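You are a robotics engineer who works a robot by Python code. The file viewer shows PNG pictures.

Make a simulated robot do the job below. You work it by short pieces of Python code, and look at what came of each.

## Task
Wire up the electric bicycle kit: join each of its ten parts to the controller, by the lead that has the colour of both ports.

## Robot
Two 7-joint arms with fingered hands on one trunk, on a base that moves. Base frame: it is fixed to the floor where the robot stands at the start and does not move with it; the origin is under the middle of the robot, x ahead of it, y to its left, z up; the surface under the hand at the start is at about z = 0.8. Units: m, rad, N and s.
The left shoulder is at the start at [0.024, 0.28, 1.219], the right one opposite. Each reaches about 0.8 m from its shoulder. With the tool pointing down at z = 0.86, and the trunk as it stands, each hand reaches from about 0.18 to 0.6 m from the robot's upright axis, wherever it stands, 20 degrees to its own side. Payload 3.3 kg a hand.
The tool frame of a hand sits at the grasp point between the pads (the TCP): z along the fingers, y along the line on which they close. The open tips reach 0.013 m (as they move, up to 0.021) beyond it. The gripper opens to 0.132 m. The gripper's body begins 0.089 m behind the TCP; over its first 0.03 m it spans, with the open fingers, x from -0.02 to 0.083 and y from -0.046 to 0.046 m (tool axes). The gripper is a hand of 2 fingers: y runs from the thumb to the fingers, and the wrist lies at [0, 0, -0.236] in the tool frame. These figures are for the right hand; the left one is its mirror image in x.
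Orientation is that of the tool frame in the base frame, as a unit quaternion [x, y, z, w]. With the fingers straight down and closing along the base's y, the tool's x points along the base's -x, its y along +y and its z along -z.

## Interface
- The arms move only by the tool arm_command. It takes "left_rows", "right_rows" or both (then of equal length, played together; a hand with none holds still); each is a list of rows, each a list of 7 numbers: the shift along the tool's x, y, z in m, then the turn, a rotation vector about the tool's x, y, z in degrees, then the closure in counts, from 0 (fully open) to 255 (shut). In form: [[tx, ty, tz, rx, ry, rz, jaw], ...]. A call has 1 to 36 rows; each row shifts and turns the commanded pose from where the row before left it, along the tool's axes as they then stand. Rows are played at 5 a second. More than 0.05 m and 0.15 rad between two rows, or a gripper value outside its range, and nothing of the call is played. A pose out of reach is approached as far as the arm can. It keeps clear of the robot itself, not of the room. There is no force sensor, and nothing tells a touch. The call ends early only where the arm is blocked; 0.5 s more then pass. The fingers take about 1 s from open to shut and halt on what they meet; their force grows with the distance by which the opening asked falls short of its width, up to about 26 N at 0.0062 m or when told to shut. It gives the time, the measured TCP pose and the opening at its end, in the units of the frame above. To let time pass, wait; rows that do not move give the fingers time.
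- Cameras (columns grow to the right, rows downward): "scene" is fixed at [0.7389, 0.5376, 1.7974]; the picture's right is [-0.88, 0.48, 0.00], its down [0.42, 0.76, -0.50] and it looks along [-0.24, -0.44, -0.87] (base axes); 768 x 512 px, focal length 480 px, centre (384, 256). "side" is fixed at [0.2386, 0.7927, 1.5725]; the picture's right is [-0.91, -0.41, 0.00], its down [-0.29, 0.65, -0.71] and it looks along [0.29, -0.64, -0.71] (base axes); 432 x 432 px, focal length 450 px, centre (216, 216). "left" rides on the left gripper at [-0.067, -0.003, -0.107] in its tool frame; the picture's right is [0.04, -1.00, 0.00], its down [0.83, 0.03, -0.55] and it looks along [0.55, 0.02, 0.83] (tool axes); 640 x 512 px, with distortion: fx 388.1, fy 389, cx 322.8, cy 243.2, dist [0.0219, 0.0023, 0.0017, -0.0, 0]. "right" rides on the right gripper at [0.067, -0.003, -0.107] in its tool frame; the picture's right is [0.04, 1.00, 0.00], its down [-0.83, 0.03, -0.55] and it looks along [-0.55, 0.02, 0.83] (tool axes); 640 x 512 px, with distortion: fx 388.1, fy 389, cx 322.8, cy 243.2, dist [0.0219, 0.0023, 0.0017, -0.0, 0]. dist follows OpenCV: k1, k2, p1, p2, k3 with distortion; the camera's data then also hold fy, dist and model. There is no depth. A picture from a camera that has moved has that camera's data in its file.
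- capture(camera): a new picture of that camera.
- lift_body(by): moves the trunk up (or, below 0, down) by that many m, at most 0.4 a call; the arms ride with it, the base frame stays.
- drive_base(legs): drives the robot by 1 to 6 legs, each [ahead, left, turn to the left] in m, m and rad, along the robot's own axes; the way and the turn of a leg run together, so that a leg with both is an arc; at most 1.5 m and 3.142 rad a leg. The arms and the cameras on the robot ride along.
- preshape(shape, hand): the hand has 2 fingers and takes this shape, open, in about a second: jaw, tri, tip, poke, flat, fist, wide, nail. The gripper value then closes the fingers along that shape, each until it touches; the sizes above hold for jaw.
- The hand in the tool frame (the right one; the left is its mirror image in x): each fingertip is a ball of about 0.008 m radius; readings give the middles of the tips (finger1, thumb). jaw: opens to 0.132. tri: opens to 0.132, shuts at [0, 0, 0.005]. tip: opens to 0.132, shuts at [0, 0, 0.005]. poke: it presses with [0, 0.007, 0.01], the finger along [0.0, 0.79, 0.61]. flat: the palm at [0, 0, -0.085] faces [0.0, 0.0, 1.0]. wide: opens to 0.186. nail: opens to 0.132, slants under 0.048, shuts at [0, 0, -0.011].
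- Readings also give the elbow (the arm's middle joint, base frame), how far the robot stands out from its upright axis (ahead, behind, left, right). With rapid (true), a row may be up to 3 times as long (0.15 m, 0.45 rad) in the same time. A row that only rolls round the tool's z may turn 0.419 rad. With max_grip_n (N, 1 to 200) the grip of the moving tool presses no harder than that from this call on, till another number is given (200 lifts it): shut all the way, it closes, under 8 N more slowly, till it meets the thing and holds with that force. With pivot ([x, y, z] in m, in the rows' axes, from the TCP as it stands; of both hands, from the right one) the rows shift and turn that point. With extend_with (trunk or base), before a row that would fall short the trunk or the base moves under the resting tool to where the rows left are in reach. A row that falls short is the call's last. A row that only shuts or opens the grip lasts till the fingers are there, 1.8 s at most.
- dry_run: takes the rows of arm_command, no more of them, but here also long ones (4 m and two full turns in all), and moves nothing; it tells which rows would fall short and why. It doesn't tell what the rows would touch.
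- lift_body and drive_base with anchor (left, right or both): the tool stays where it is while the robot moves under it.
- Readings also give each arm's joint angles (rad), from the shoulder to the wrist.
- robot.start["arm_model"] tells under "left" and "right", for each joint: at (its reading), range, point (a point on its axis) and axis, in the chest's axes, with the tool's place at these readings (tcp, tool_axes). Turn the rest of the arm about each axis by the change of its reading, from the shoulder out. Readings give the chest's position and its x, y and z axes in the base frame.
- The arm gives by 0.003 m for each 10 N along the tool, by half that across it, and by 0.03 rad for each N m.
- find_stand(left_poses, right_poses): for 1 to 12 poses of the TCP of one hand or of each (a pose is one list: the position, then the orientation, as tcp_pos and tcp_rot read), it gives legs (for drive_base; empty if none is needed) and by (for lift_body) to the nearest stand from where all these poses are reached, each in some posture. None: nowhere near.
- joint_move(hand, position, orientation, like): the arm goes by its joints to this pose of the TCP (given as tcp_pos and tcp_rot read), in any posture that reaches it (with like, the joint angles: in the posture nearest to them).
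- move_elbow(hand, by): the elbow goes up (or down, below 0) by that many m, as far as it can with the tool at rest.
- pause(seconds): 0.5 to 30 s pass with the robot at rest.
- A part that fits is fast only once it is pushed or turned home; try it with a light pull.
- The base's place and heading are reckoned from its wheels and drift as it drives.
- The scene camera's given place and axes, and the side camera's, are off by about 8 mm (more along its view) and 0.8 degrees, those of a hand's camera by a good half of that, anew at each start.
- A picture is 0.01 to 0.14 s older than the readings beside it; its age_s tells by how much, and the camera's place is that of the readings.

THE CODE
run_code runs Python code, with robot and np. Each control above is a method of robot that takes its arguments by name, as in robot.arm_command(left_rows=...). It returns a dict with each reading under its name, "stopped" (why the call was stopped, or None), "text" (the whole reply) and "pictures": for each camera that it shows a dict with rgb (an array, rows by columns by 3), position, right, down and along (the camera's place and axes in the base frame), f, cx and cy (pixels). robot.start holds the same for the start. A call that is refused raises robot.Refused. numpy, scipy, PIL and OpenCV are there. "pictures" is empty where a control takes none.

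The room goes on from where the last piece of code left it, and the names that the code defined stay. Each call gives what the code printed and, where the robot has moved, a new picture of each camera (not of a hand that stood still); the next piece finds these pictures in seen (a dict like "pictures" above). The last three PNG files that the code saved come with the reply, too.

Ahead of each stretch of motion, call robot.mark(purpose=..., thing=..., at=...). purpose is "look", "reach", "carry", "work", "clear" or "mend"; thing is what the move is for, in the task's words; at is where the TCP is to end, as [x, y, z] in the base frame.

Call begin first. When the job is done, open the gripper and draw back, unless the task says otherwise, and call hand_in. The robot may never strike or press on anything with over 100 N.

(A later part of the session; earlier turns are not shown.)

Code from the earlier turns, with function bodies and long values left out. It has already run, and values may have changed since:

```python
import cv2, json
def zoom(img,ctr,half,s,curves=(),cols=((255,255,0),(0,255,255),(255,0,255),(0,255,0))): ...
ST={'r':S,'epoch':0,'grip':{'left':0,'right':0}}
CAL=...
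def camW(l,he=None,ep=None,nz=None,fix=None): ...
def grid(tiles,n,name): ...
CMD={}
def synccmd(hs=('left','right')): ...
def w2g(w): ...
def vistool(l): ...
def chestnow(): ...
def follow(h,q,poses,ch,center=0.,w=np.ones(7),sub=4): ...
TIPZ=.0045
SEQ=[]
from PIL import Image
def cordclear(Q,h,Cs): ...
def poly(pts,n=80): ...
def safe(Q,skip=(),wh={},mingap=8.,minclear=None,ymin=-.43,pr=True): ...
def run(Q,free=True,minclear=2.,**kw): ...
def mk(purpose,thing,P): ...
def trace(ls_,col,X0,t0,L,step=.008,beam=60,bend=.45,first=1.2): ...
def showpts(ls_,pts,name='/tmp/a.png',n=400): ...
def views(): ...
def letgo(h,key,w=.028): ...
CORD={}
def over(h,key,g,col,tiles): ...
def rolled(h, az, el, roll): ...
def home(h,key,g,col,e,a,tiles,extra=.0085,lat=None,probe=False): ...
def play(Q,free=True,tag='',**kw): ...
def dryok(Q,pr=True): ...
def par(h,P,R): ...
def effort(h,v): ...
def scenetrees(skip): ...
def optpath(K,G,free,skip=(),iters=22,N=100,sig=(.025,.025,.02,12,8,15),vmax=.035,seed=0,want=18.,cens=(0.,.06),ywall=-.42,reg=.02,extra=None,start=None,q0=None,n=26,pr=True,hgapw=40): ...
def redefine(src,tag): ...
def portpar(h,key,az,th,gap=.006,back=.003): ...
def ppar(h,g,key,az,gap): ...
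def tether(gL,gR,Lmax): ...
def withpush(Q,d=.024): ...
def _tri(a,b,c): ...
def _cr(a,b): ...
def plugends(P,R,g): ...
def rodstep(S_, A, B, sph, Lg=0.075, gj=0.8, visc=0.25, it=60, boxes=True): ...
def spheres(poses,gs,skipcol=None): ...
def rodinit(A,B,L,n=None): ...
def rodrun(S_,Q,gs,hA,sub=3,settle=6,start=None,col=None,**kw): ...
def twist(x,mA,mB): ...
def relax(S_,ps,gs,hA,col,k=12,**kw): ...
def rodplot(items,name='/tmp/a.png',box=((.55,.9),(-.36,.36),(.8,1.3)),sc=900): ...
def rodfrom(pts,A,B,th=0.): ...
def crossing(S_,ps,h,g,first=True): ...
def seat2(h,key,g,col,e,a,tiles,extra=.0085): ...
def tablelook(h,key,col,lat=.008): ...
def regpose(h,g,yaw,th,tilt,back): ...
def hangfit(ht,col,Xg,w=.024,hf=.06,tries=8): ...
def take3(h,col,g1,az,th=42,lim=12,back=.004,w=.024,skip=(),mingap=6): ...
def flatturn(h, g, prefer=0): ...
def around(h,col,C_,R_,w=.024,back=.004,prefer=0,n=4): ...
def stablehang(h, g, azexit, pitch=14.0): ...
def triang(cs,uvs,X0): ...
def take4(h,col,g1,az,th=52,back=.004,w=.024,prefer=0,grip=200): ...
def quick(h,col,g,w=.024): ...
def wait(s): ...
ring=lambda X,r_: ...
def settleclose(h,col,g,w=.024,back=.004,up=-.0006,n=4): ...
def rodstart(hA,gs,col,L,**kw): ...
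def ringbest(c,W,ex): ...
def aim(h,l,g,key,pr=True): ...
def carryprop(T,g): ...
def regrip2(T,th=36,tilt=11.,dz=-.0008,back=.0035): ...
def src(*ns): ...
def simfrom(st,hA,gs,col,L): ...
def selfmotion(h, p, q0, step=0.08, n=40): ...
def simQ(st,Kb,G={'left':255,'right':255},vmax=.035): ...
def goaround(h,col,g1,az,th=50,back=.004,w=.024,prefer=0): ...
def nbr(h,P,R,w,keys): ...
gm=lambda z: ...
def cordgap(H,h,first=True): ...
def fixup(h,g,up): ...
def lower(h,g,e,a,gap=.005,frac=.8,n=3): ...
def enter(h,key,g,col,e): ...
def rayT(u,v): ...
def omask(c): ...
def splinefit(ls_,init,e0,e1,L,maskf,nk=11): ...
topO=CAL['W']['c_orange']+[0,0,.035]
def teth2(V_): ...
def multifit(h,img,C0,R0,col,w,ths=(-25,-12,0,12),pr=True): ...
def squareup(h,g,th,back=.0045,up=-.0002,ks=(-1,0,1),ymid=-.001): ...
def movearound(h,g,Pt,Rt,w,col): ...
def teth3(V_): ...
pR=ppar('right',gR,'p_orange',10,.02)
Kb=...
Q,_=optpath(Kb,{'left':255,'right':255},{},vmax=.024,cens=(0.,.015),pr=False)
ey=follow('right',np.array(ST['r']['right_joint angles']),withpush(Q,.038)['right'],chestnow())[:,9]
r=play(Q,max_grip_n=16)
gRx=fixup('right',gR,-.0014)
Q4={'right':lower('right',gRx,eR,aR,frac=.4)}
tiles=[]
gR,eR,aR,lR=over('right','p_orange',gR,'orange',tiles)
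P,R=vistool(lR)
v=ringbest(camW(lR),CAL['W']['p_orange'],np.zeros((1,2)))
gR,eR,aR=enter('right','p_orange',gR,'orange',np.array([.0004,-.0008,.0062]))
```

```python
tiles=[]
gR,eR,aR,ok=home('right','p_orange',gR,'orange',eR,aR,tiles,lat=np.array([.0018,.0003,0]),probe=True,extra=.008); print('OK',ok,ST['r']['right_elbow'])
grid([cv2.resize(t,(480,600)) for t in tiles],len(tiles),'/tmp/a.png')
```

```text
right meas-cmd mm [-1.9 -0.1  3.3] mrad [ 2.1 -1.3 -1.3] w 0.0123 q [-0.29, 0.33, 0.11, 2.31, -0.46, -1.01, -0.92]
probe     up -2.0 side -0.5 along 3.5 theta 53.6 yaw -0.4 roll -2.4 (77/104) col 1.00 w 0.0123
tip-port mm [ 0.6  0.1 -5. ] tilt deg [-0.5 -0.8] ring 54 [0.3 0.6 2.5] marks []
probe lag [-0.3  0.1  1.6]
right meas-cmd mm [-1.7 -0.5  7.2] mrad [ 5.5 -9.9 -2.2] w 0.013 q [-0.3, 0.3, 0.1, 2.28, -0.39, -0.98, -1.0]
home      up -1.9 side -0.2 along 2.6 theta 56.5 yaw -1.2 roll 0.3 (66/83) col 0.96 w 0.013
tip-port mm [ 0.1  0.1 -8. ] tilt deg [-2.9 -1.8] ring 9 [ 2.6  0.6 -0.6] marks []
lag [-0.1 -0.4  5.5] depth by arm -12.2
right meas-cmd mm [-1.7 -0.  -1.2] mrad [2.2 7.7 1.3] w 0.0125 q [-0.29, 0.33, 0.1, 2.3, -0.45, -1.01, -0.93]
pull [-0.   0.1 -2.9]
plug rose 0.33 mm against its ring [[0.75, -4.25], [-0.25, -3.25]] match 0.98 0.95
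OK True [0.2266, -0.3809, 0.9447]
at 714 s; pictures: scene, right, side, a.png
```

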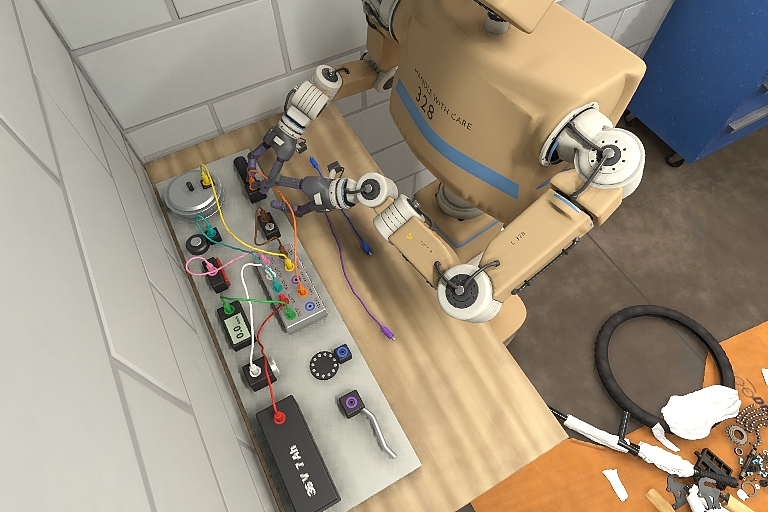

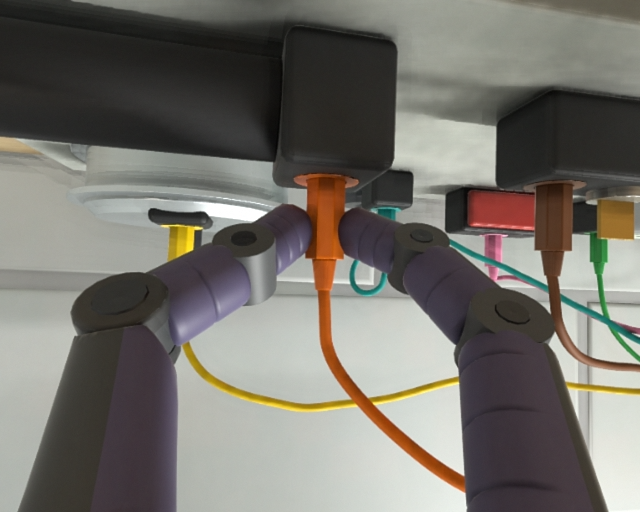

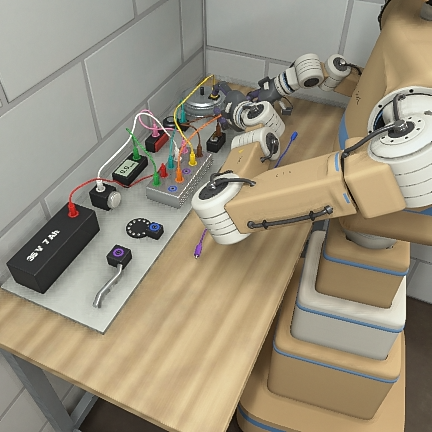

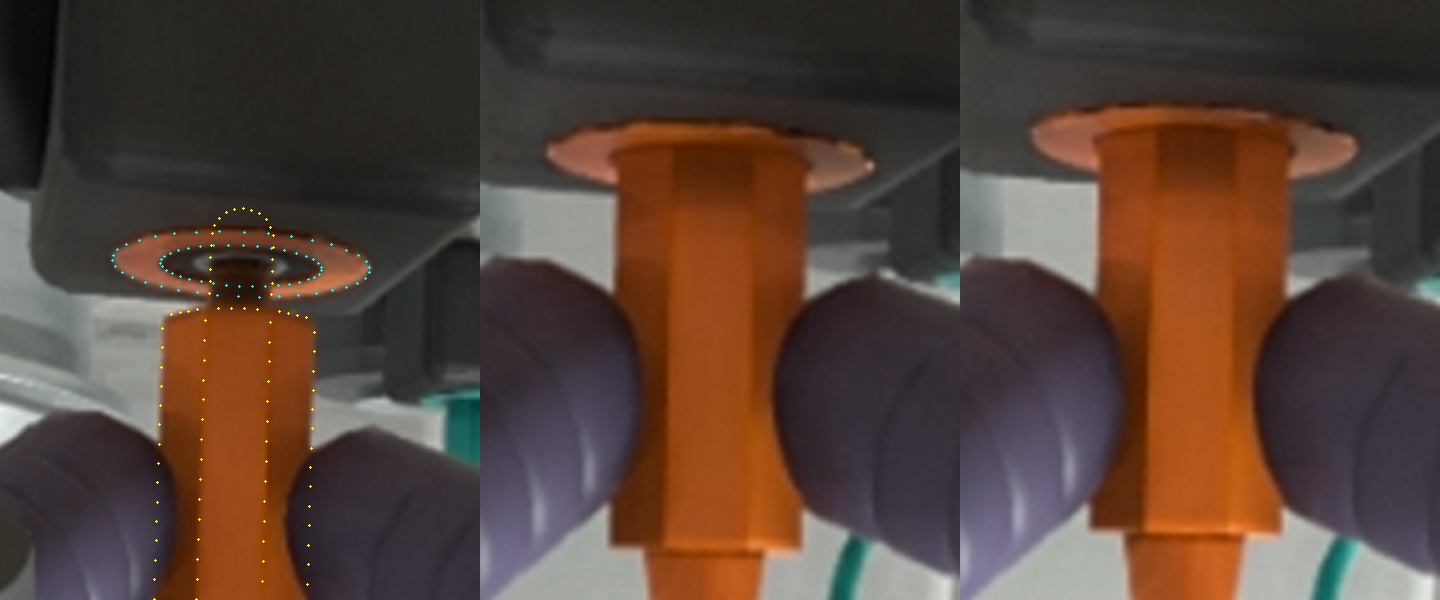

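```python
mk('clear','orange lead',CMD['right'][0]); letgo('right','p_orange',.024)
V=views(); topP=CAL['W']['p_orange']+[0,0,.035]
co=trace(V,'orange',topO,[0,0,1.],.42,first=.4); print(np.round(co[::3],3).tolist()); showpts(V,co,n=450)
Image.fromarray(gm(zoom(V[3]['c']['rgb'],(327,184),(38,16),12))).save('/tmp/b.png')
```

```text
right meas-cmd mm [-0.8 -0.7  0.3] mrad [ 0.9  1.3 -4.1] w 0.0237 q [-0.29, 0.32, 0.1, 2.29, -0.43, -1.0, -0.96]
[[0.671, 0.063, 0.887], [0.67, 0.057, 0.91], [0.668, 0.045, 0.93], [0.66, 0.03, 0.947], [0.649, 0.013, 0.959], [0.636, -0.006, 0.968], [0.63, -0.027, 0.975], [0.626, -0.051, 0.972], [0.624, -0.074, 0.967], [0.624, -0.097, 0.959], [0.623, -0.118, 0.949], [0.621, -0.135, 0.933], [0.621, -0.141, 0.91], [0.613, -0.149, 0.889], [0.602, -0.162, 0.873], [0.589, -0.174, 0.857], [0.575, -0.185, 0.84], [0.563, -0.195, 0.823]]
at 716 s; pictures: scene, right, side, a.png, b.png
```

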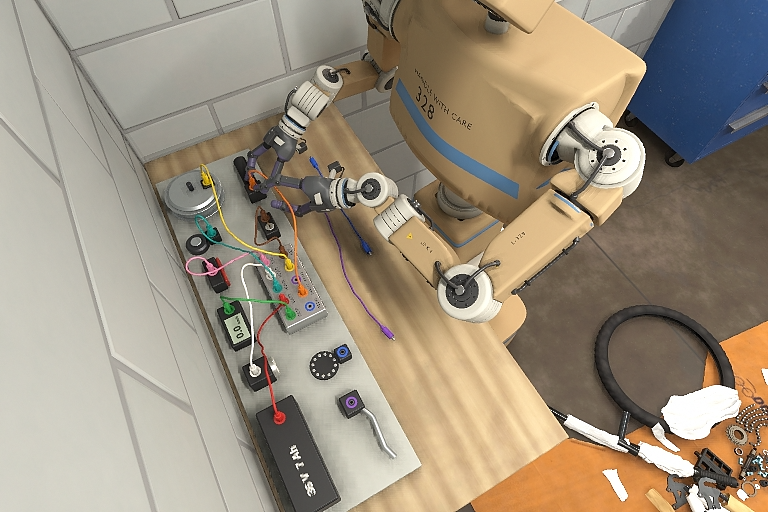

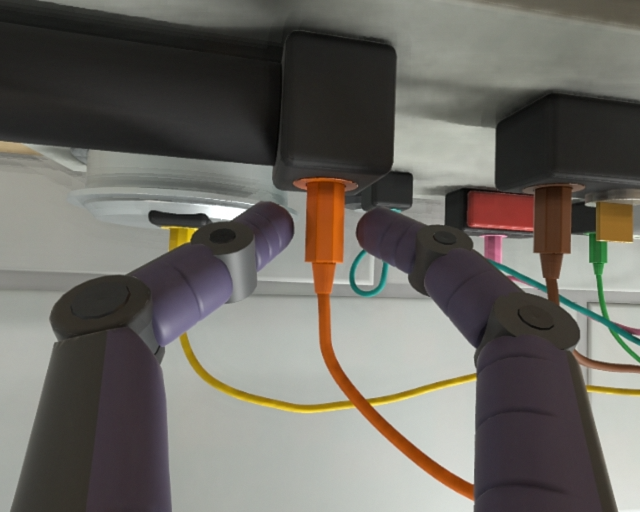

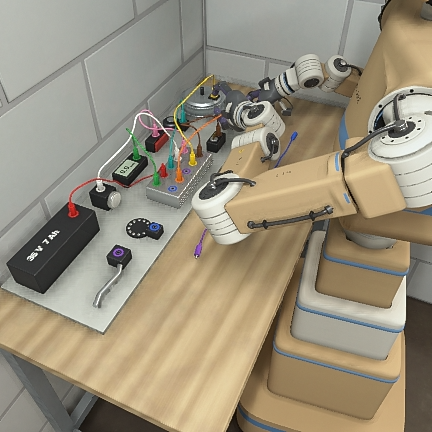

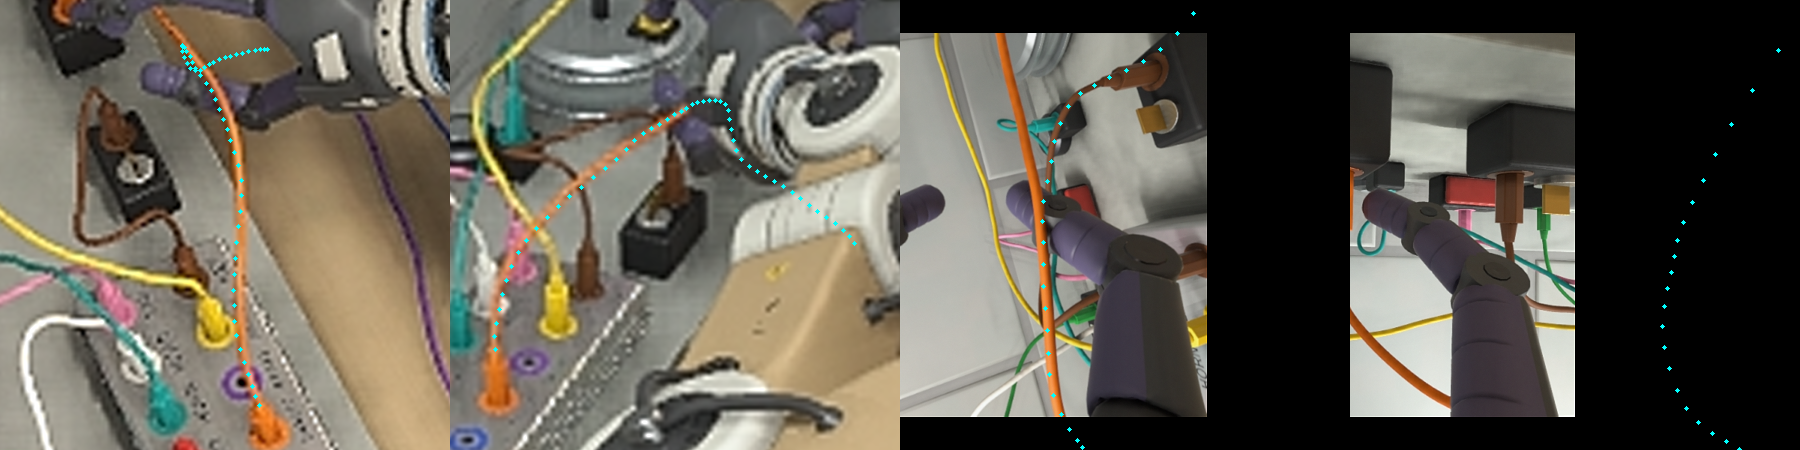

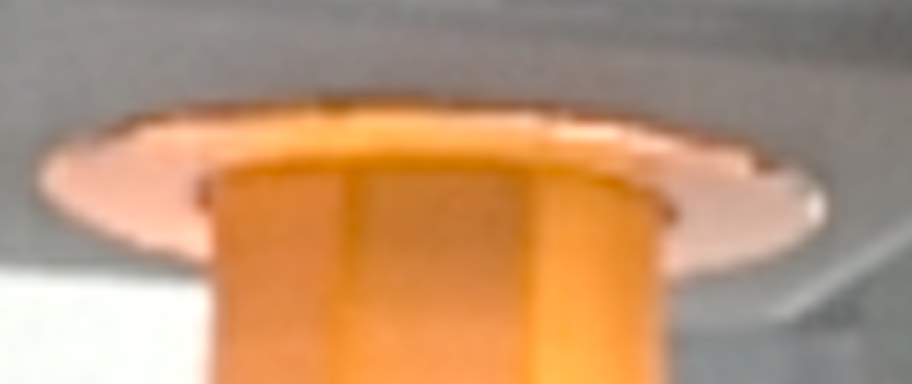

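```python
init=np.vstack([co[:25],[[.628,-.11,.962],[.636,-.15,.958],[.645,-.19,.948],[.653,-.225,.93],[.658,-.25,.91],topP]])
def omask2(c):
    h=cv2.cvtColor(c['rgb'],cv2.COLOR_RGB2HSV).astype(int); fixed=c['rgb'].shape[1]!=640; return (h[...,0]>=7)&(h[...,0]<=16)&(h[...,1]>(125 if fixed else 190))&(h[...,2]>(175 if fixed else 125))
cm=splinefit(V,init,(topO,[0,0,1.]),(topP,[0,0,1.]),.42,omask2,nk=12); print(np.round(cm[::3],3).tolist()); showpts(V,cm,n=450)
P,R=vistool(V[2]); cc=poly(cm,400); ct=(cc-P)@R; i=np.argmin(np.abs(ct[120:330,0]))+120; print(i/400*.42,np.round(cc[i],4),np.round(ct[i],4),np.round(ct[i+10]-ct[i-10],4),np.round(par('left',P,R),3))
```

```text
[[0.671, 0.063, 0.887], [0.671, 0.061, 0.905], [0.67, 0.056, 0.922], [0.666, 0.048, 0.938], [0.659, 0.038, 0.951], [0.651, 0.027, 0.963], [0.643, 0.014, 0.971], [0.636, -0.002, 0.976], [0.631, -0.018, 0.976], [0.626, -0.035, 0.975], [0.624, -0.051, 0.972], [0.622, -0.068, 0.968], [0.622, -0.086, 0.964], [0.623, -0.104, 0.961], [0.624, -0.123, 0.959], [0.626, -0.143, 0.958], [0.627, -0.162, 0.956], [0.632, -0.181, 0.955], [0.641, -0.199, 0.952], [0.647, -0.216, 0.945], [0.648, -0.232, 0.935], [0.649, -0.245, 0.92], [0.655, -0.254, 0.904], [0.659, -0.258, 0.887]]
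0.20475 [ 0.6221 -0.0812  0.9652] [ 0.0004 -0.0251 -0.0268] [-0.0161  0.0005  0.014 ] [  0.647  -0.104   0.981 -39.931  17.934  92.244]
at 716 s; pictures: a.png
```

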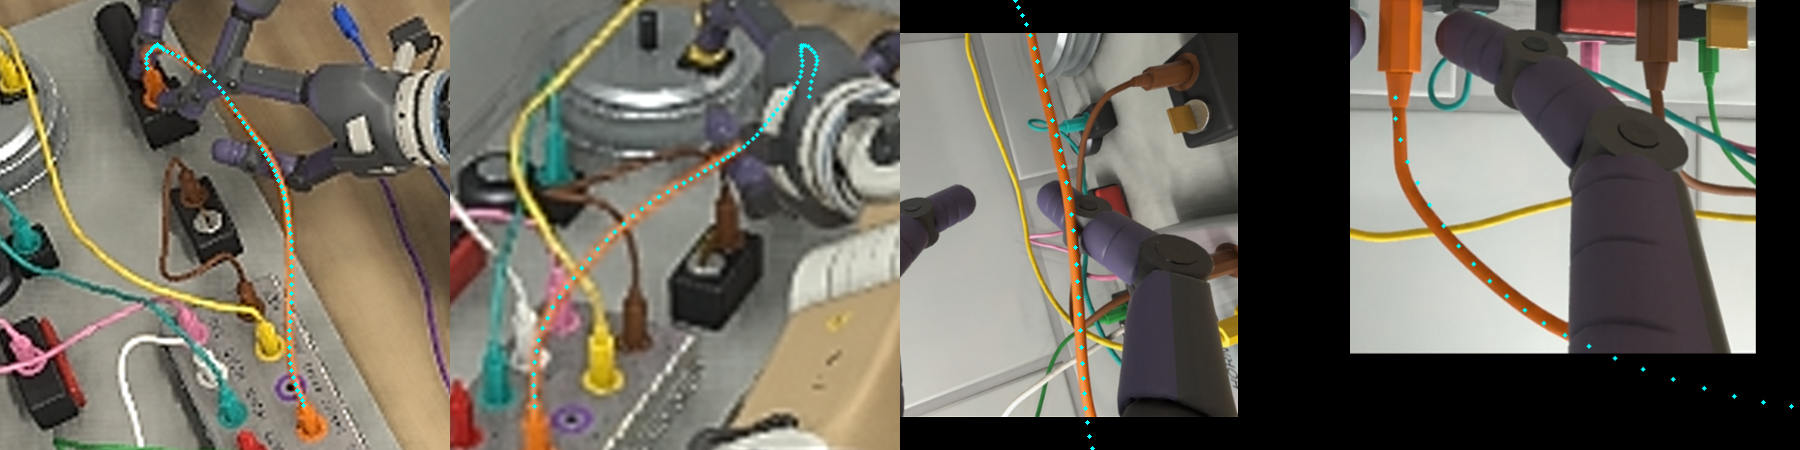

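```python
CORD.pop('orange',None); synccmd()
def forkpose(Xc,c,az,el,roll=92): R_=rolled('left',az,el,roll); return np.r_[np.array(Xc)-R_@np.array(c),az,el,roll]
KL=np.array([forkpose([.655,-.086,.979],[0,-.022,-.021],-41,34),forkpose([.69,-.09,.976],[0,-.016,-.009],-42,48),forkpose([.72,-.092,.963],[0,-.014,.003],-43,55),forkpose([.715,-.075,.995],[0,-.014,.003],-43,50)])
Q,Kb=optpath({'left':KL},{'left':[w2g(.028),w2g(.03),w2g(.036),w2g(.04)]},{},cens=(0.,.03),vmax=.02)
safe(Q); print(dryok(Q)); print(np.round(CORD['yellow'][10:30:2],3).tolist())
```

```text
left end q [1.39, -0.25, -1.05, 0.97, -1.15, -0.59, 1.49] elbow [0.48, 0.22, 1.18] min y 0.176 margin -0.32
   clearance 20.1 (mid 20.1) body 0.097
   gap 123 {'leftlen': 0.9, 'leftlim': 169.6, 't': 0.7}
cost 171.2 -> 171.2 0 s
left [[0.677, -0.106, 0.985, -41.0, 34.0, 92.0], [0.703, -0.102, 0.98, -42.0, 48.0, 92.0], [0.727, -0.099, 0.973, -43.0, 55.0, 92.0], [0.721, -0.081, 1.006, -43.0, 50.0, 92.0]]
left n9 margin 0.00(q2) end [1.35, -0.27, -0.96, 0.96, -1.17, -0.67, 1.42] elbow y 0.18..0.30 z>1.06 clear ((54.6, 'c_pink.cord', 'tnail'), 5)
arm gap 0.138 hand gap ((119.6, 'tnail', 'fmid'), 0)
UNSAFE ['left reach', 'left joint limit']
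left hand would fall short: row 6 (row 6: the arm would meet the robot's body; short by 0.013 m and 0.07 rad; another posture of the arm reaches the last pose; with extend_with the robot looks for a place from which the rows are in reach)
False
[[0.719, -0.028, 0.939], [0.73, -0.04, 0.942], [0.74, -0.052, 0.945], [0.747, -0.066, 0.947], [0.754, -0.08, 0.946], [0.758, -0.096, 0.944], [0.759, -0.111, 0.941], [0.757, -0.127, 0.941], [0.756, -0.143, 0.941], [0.755, -0.158, 0.944]]
at 716 s; pictures: scene, side
```

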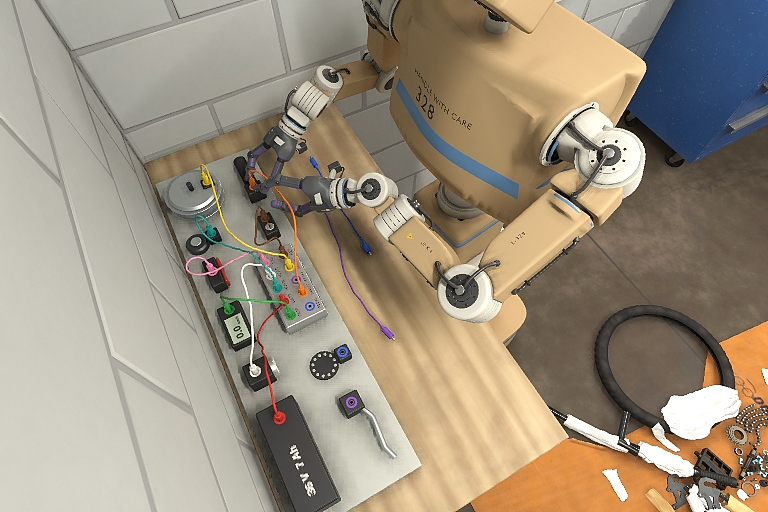

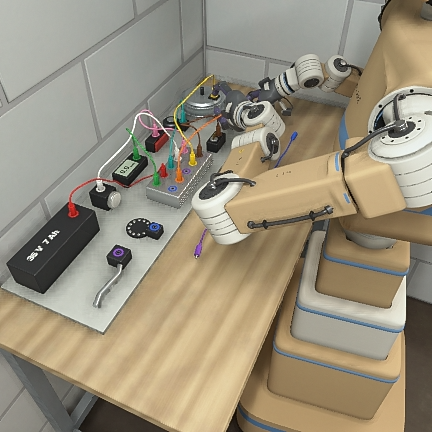

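```python
KL=np.array([forkpose([.655,-.072,.981],[0,-.022,-.022],-42,29,88),forkpose([.69,-.06,.98],[0,-.017,-.011],-44,39,84),forkpose([.722,-.052,.97],[0,-.015,.0],-45,46,82),forkpose([.712,-.028,1.003],[0,-.015,.0],-45,44,82)])
Q,Kb=optpath({'left':KL},{'left':[w2g(.028),w2g(.03),w2g(.036),w2g(.04)]},{},cens=(0.,.03),vmax=.02)
safe(Q); print(dryok(Q)); cordclear(Q,'left',np.vstack([poly(v,100) for v in CORD.values()]))
```

```text
left end q [1.25, -0.04, -0.93, 1.3, -1.17, -0.65, 1.61] elbow [0.47, 0.28, 1.14] min y 0.253 margin 0.22
   clearance 10.1 (mid 10.1) body 0.097
   gap 125 {'leftlen': 0.9, 'leftlim': 0.3, 'leftclr': 1.5, 't': 0.7}
cost 3.4 -> 3.4 0 s
left [[0.678, -0.091, 0.99, -42.0, 29.0, 88.0], [0.705, -0.072, 0.986, -44.0, 39.0, 84.0], [0.731, -0.058, 0.98, -45.0, 46.0, 82.0], [0.721, -0.034, 1.014, -45.0, 44.0, 82.0]]
left n9 margin 0.28(q2) end [1.25, -0.03, -0.94, 1.3, -1.17, -0.64, 1.62] elbow y 0.26..0.31 z>1.06 clear ((42.1, 'c_pink.cord', 'tnail'), 5)
arm gap 0.142 hand gap ((122.7, 'tnail', 'fmid'), 0)
True
left cord clearance (13.8, 5, 'tnail') end (38.1, 8, 'tnail')
at 716 s; pictures: scene, side
```

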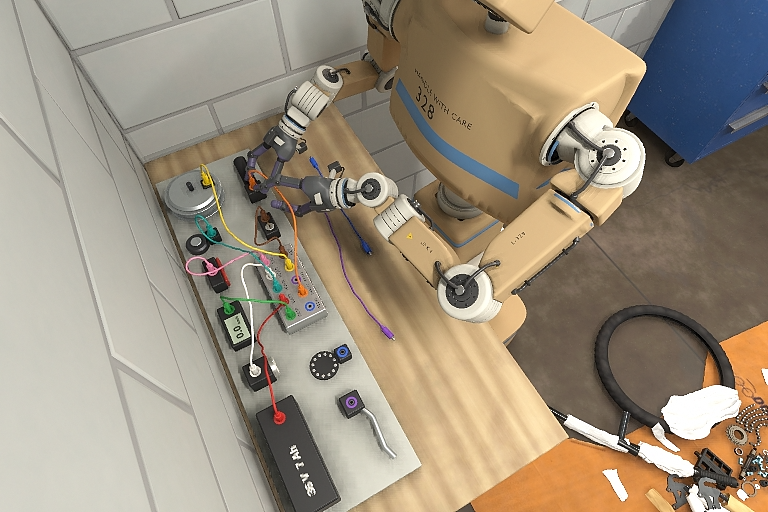

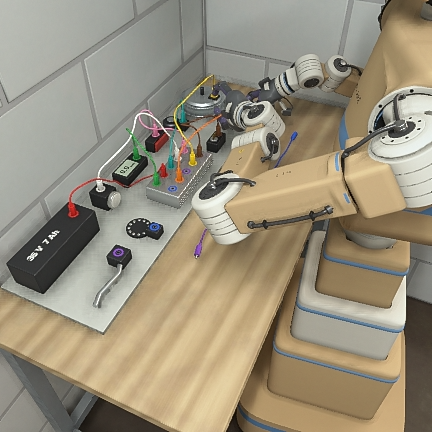

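```python
Q,Kb=optpath({'left':KL[:3]},{'left':[w2g(.028),w2g(.03),w2g(.036)]},{},vmax=.018,pr=False)
mk('work','orange lead',KL[2][:3]); run(Q,pr=False); wait(.8)
V=views(); co=trace(V,'orange',topO,[0,0,1.],.26,first=.4); print(np.round(co[::3],3).tolist()); showpts(V[:3],co,n=550)
```

```text
left meas-cmd mm [-0.4  0.4  0.4] mrad [-1.2  2.4  2.2] w 0.0368 q [1.24, -0.13, -0.99, 1.14, -1.07, -0.65, 1.51]
[[0.671, 0.063, 0.887], [0.675, 0.06, 0.91], [0.68, 0.051, 0.932], [0.686, 0.038, 0.951], [0.689, 0.021, 0.966], [0.691, -0.001, 0.975], [0.701, -0.018, 0.964], [0.71, -0.03, 0.945], [0.716, -0.047, 0.93], [0.713, -0.069, 0.926], [0.7, -0.09, 0.926]]
at 718 s; pictures: scene, left, side, a.png
```

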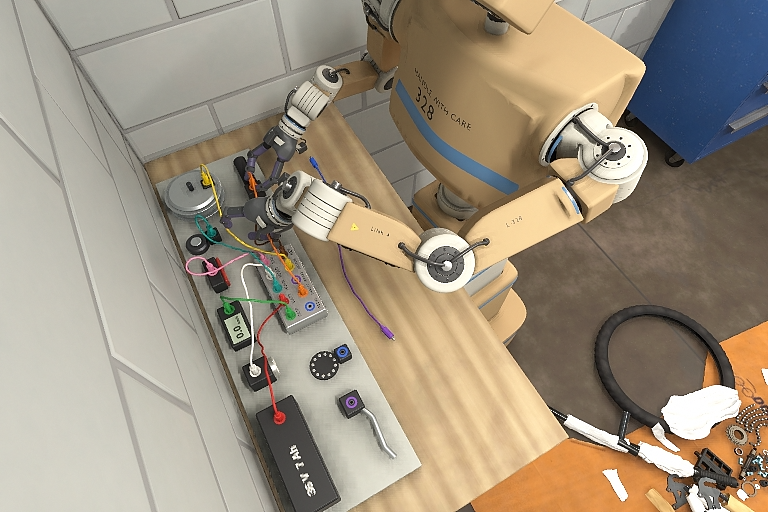

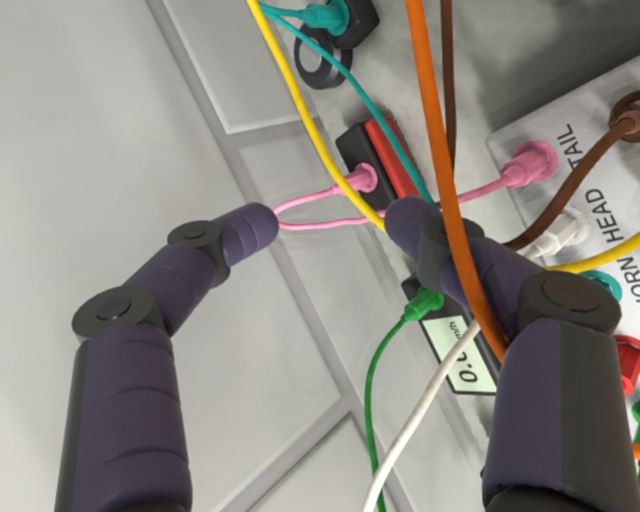

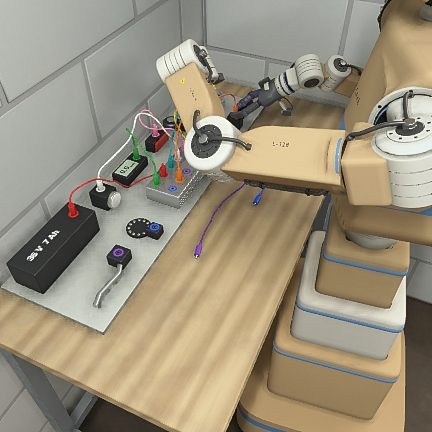

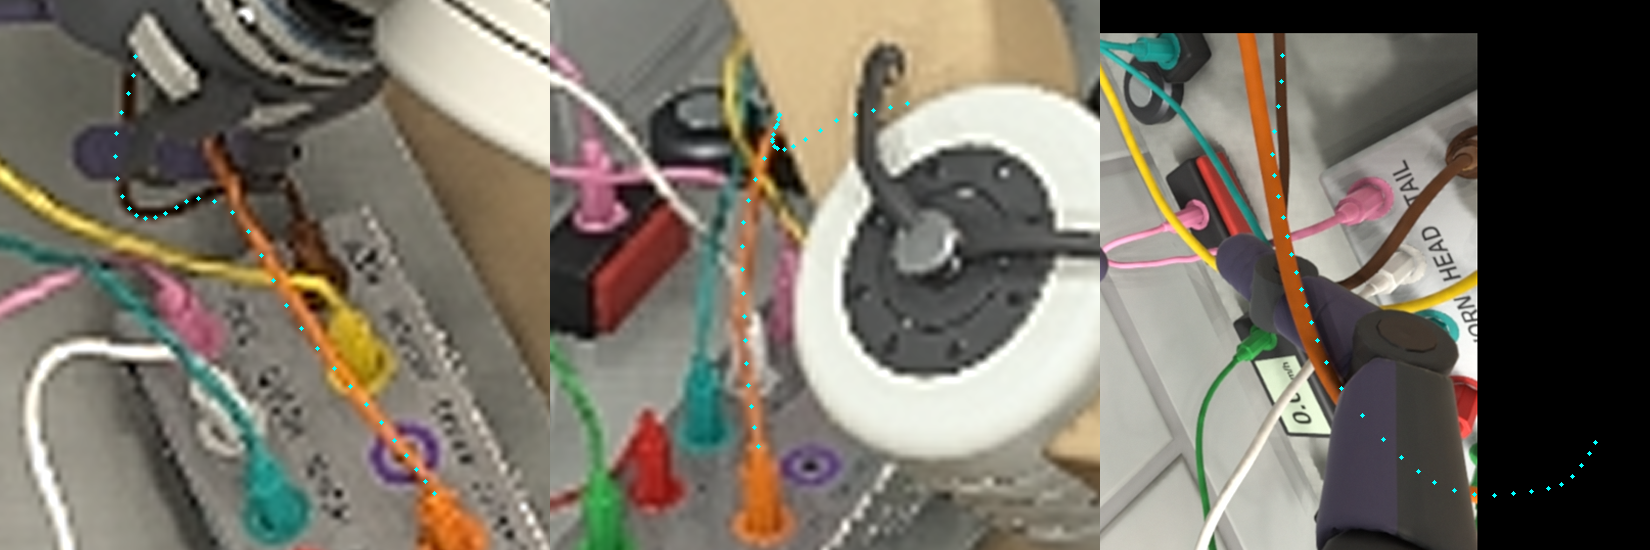

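```python
KL=np.array([forkpose([.711,-.03,.980],[0,-.032,-.026],-62,48,84),forkpose([.716,-.03,.975],[0,-.029,-.005],-76,50,86),forkpose([.717,-.03,.972],[0,-.024,.02],-80,48,88)])
Q,Kb=optpath({'left':KL},{'left':[w2g(.042),w2g(.048),w2g(.048)]},{},cens=(0.,.03),vmax=.016)
ok=safe(Q) and dryok(Q); cordclear(Q,'left',np.vstack([poly(v,100) for v in CORD.values()]))
if ok:
    mk('clear','orange lead',KL[-1][:3]); run(Q,pr=False); wait(.8)
    V=views(); co=trace(V,'orange',topO,[0,0,1.],.26,first=.4); print(np.round(co[::3],3).tolist()); showpts(V[:3],co,n=550)
```

```text
left end q [1.63, -0.17, -1.55, 0.61, -1.02, 0.49, 1.01] elbow [0.48, 0.24, 1.23] min y 0.193 margin -0.18
   clearance 8.1 (mid 8.1) body 0.126
   gap 192 {'leftlen': 0.6, 'leftlim': 108.9, 'leftclr': 5.7, 't': 0.6}
cost 115.8 -> 115.8 0 s
left [[0.733, -0.065, 0.982, -62.0, 48.0, 84.0], [0.724, -0.054, 0.99, -76.0, 50.0, 86.0], [0.719, -0.034, 1.003, -80.0, 48.0, 88.0]]
left n8 margin 0.06(q2) end [1.61, -0.25, -1.41, 0.41, -1.16, 0.42, 0.81] elbow y 0.19..0.25 z>1.14 clear ((42.3, 'c_pink.cord', 'tnail'), 0)
arm gap 0.220 hand gap ((189.6, 'tball', 'fmid'), 1)
left cord clearance (11.9, 3, 'tnail') end (25.3, 7, 'tmid')
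left meas-cmd mm [-0.3 -3.1 -0.9] mrad [-3.1 -0.7 -1.1] w 0.0485 q [1.66, -0.11, -1.65, 0.77, -0.9, 0.51, 1.15]
[[0.671, 0.063, 0.887], [0.679, 0.057, 0.908], [0.69, 0.047, 0.926], [0.702, 0.038, 0.945], [0.708, 0.033, 0.967], [0.708, 0.042, 0.988], [0.698, 0.06, 1.001], [0.686, 0.076, 1.014], [0.673, 0.088, 1.03], [0.659, 0.091, 1.049], [0.65, 0.096, 1.07]]
at 722 s; pictures: scene, left, side, a.png
```

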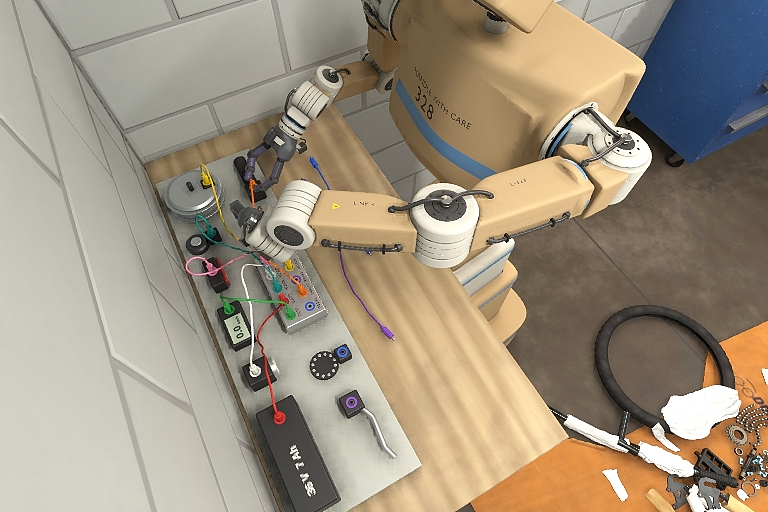

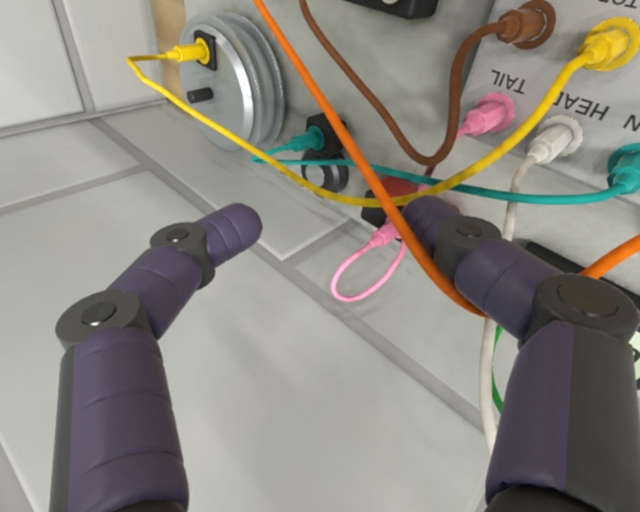

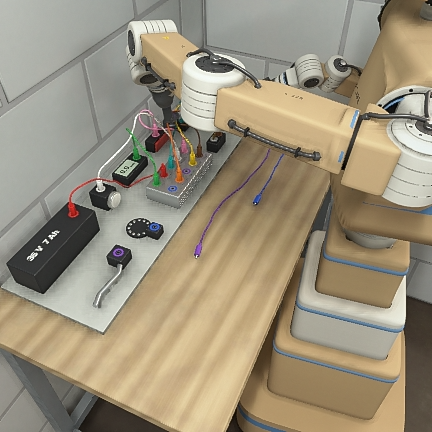

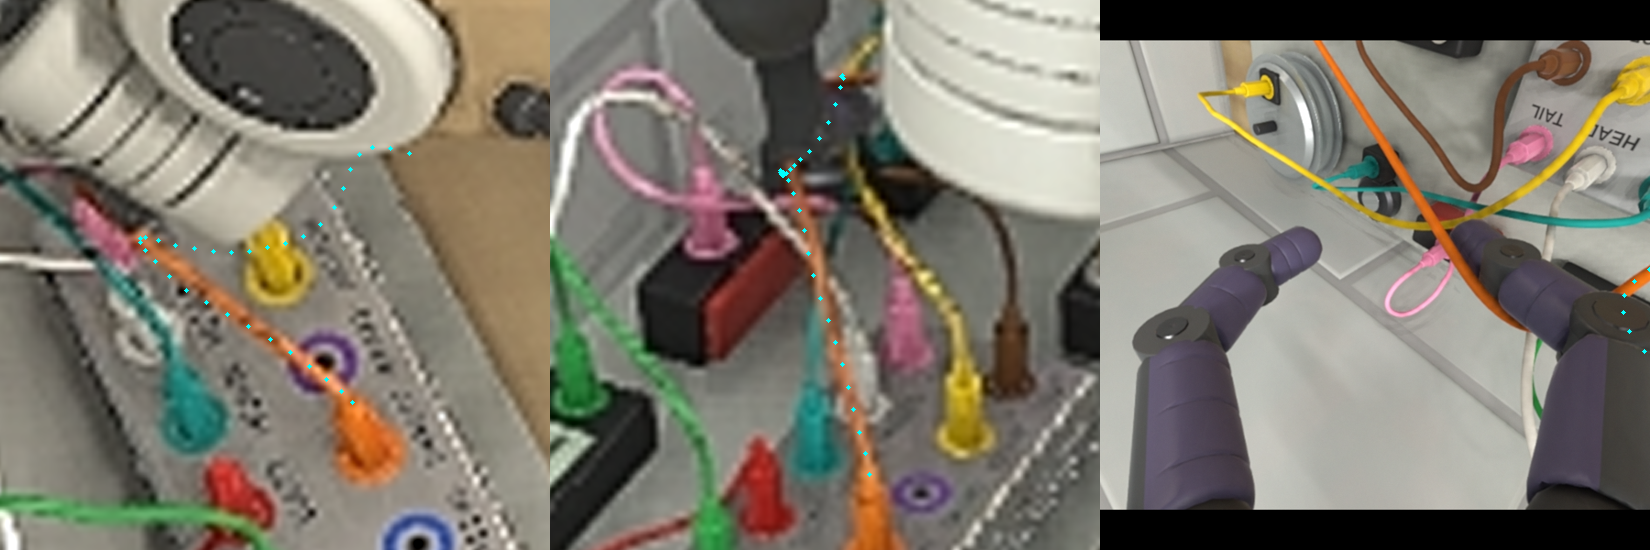

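```python
cB=[0,-.032,.0045]; P,R=CMD['left']; print(np.round(P+R@cB,4))
KL=np.array([forkpose([.708,-.014,.971],cB,-78,42,66),forkpose([.697,-.012,.968],cB,-76,37,43),forkpose([.678,-.008,.972],cB,-72,34,34)])
Q,Kb=optpath({'left':KL},{'left':w2g(.048)},{},cens=(0.,.03),vmax=.016)
ok=safe(Q) and dryok(Q); cordclear(Q,'left',np.vstack([poly(v,100) for v in CORD.values()]))
if ok:
    mk('clear','orange lead',KL[-1][:3]); run(Q,pr=False); wait(.8)
    V=views(); co=trace(V,'orange',topO,[0,0,1.],.26,first=.4); print(np.round(co[::3],3).tolist()); showpts(V[:3],co,n=550)
```

```text
[ 0.7138 -0.015   0.9778]
left end q [1.27, 0.22, -1.16, 1.24, -0.91, 0.08, 1.99] elbow [0.46, 0.35, 1.14] min y 0.252 margin 0.24
   clearance 16.0 (mid 16.0) body 0.154
   gap 211 {'leftlen': 0.8, 'leftlim': 0.1, 'leftclr': 0.1, 't': 0.8}
cost 1.8 -> 1.8 0 s
left [[0.724, -0.027, 0.996, -78.0, 42.0, 66.0], [0.722, -0.016, 0.988, -76.0, 37.0, 43.0], [0.705, -0.006, 0.989, -72.0, 34.0, 34.0]]
left n10 margin 0.28(q2) end [1.26, 0.22, -1.15, 1.23, -0.92, 0.07, 1.98] elbow y 0.25..0.35 z>1.14 clear ((51.4, 'c_white.cord', 'tnail'), 5)
arm gap 0.273 hand gap ((210.3, 'fnail', 'fmid'), 0)
left cord clearance (19.2, 6, 'tnail') end (28.9, 9, 'tnail')
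left meas-cmd mm [0.  2.4 2.4] mrad [1.2 1.8 0.6] w 0.049 q [1.27, 0.23, -1.17, 1.28, -0.91, 0.06, 2.02]
[[0.671, 0.063, 0.887], [0.675, 0.059, 0.91], [0.675, 0.055, 0.933], [0.677, 0.043, 0.954], [0.678, 0.027, 0.972], [0.676, 0.008, 0.986], [0.67, -0.014, 0.991], [0.663, -0.036, 0.986], [0.66, -0.059, 0.978], [0.661, -0.081, 0.969], [0.662, -0.102, 0.958]]
at 725 s; pictures: scene, left, side, a.png
```

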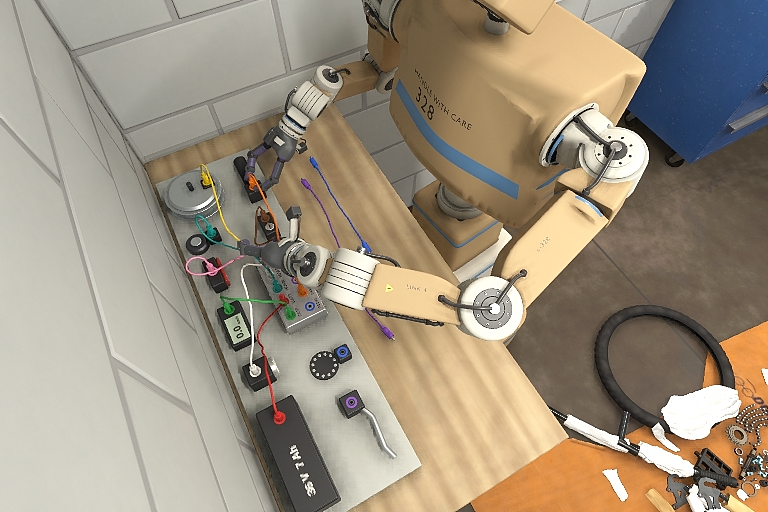

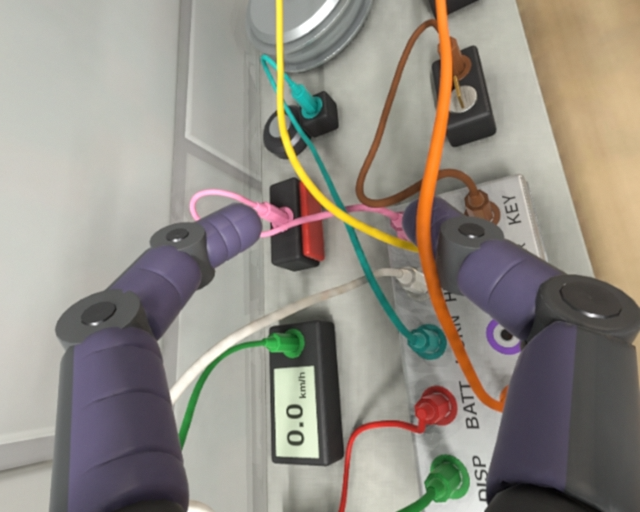

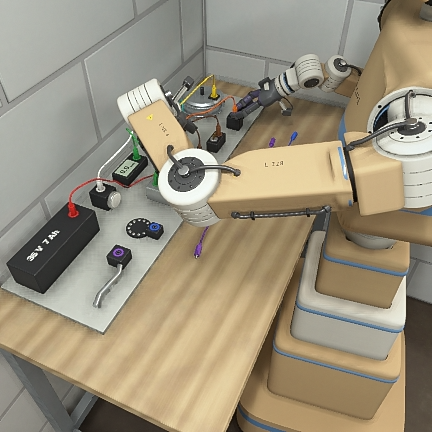

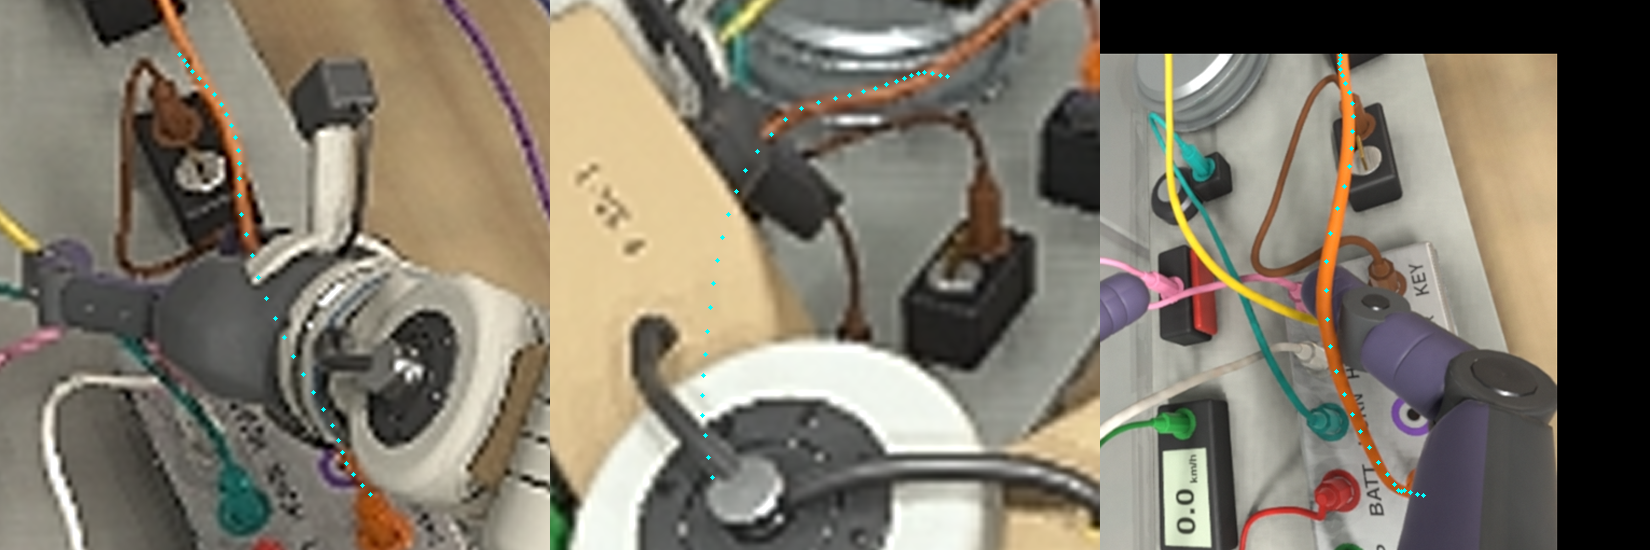

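```python
KL=np.array([forkpose([.668,-.004,.958],cB,-68,28,66),forkpose([.635,.004,.932],cB,-60,22,82),forkpose([.595,.02,.905],cB,-52,20,90),forkpose([.565,.05,.895],cB,-46,20,98)])
Q,Kb=optpath({'left':KL},{'left':w2g(.048)},{},cens=(0.,.03),vmax=.022)
ok=safe(Q) and dryok(Q); cordclear(Q,'left',np.vstack([poly(v,100) for v in CORD.values()]))
if ok:
    mk('clear','orange lead',KL[-1][:3]); run(Q,pr=False); wait(.8)
    V=views(); co=trace(V,'orange',topO,[0,0,1.],.40,first=.4); print(np.round(co[::3],3).tolist()); showpts(V,co,n=450)
```

```text
left end q [0.61, 0.66, -1.4, 2.17, 0.13, -0.59, 0.59] elbow [0.31, 0.45, 1.02] min y 0.356 margin 0.43
   clearance 23.5 (mid 23.5) body 0.055
   gap 210 {'leftlen': 1.3, 't': 1.1}
cost 2.4 -> 2.4 0 s
left [[0.684, -0.008, 0.986, -68.0, 28.0, 66.0], [0.643, -0.0, 0.963, -60.0, 22.0, 82.0], [0.599, 0.015, 0.937, -52.0, 20.0, 90.0], [0.566, 0.042, 0.926, -46.0, 20.0, 98.0]]
left n13 margin 0.35(q4) end [0.62, 0.66, -1.41, 2.17, 0.13, -0.59, 0.59] elbow y 0.36..0.45 z>1.02 clear ((31.5, 'c_yellow.cord', 'tnail'), 6)
arm gap 0.269 hand gap ((208.1, 'tnail', 'fmid'), 6)
left cord clearance (26.3, 2, 'tnail') end (111.3, 12, 'tnail')
left meas-cmd mm [-0.4  2.1  1.1] mrad [ 6.3 -2.4  3.2] w 0.0493 q [0.62, 0.67, -1.42, 2.18, 0.14, -0.61, 0.58]
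[[0.671, 0.063, 0.887], [0.672, 0.06, 0.911], [0.672, 0.052, 0.933], [0.666, 0.038, 0.951], [0.657, 0.024, 0.969], [0.65, 0.005, 0.98], [0.644, -0.018, 0.982], [0.64, -0.04, 0.975], [0.64, -0.062, 0.965], [0.64, -0.084, 0.956], [0.639, -0.107, 0.95], [0.641, -0.131, 0.949], [0.643, -0.155, 0.95], [0.644, -0.179, 0.95], [0.647, -0.202, 0.945], [0.652, -0.223, 0.935], [0.657, -0.241, 0.92]]
at 729 s; pictures: scene, left, side, a.png
```

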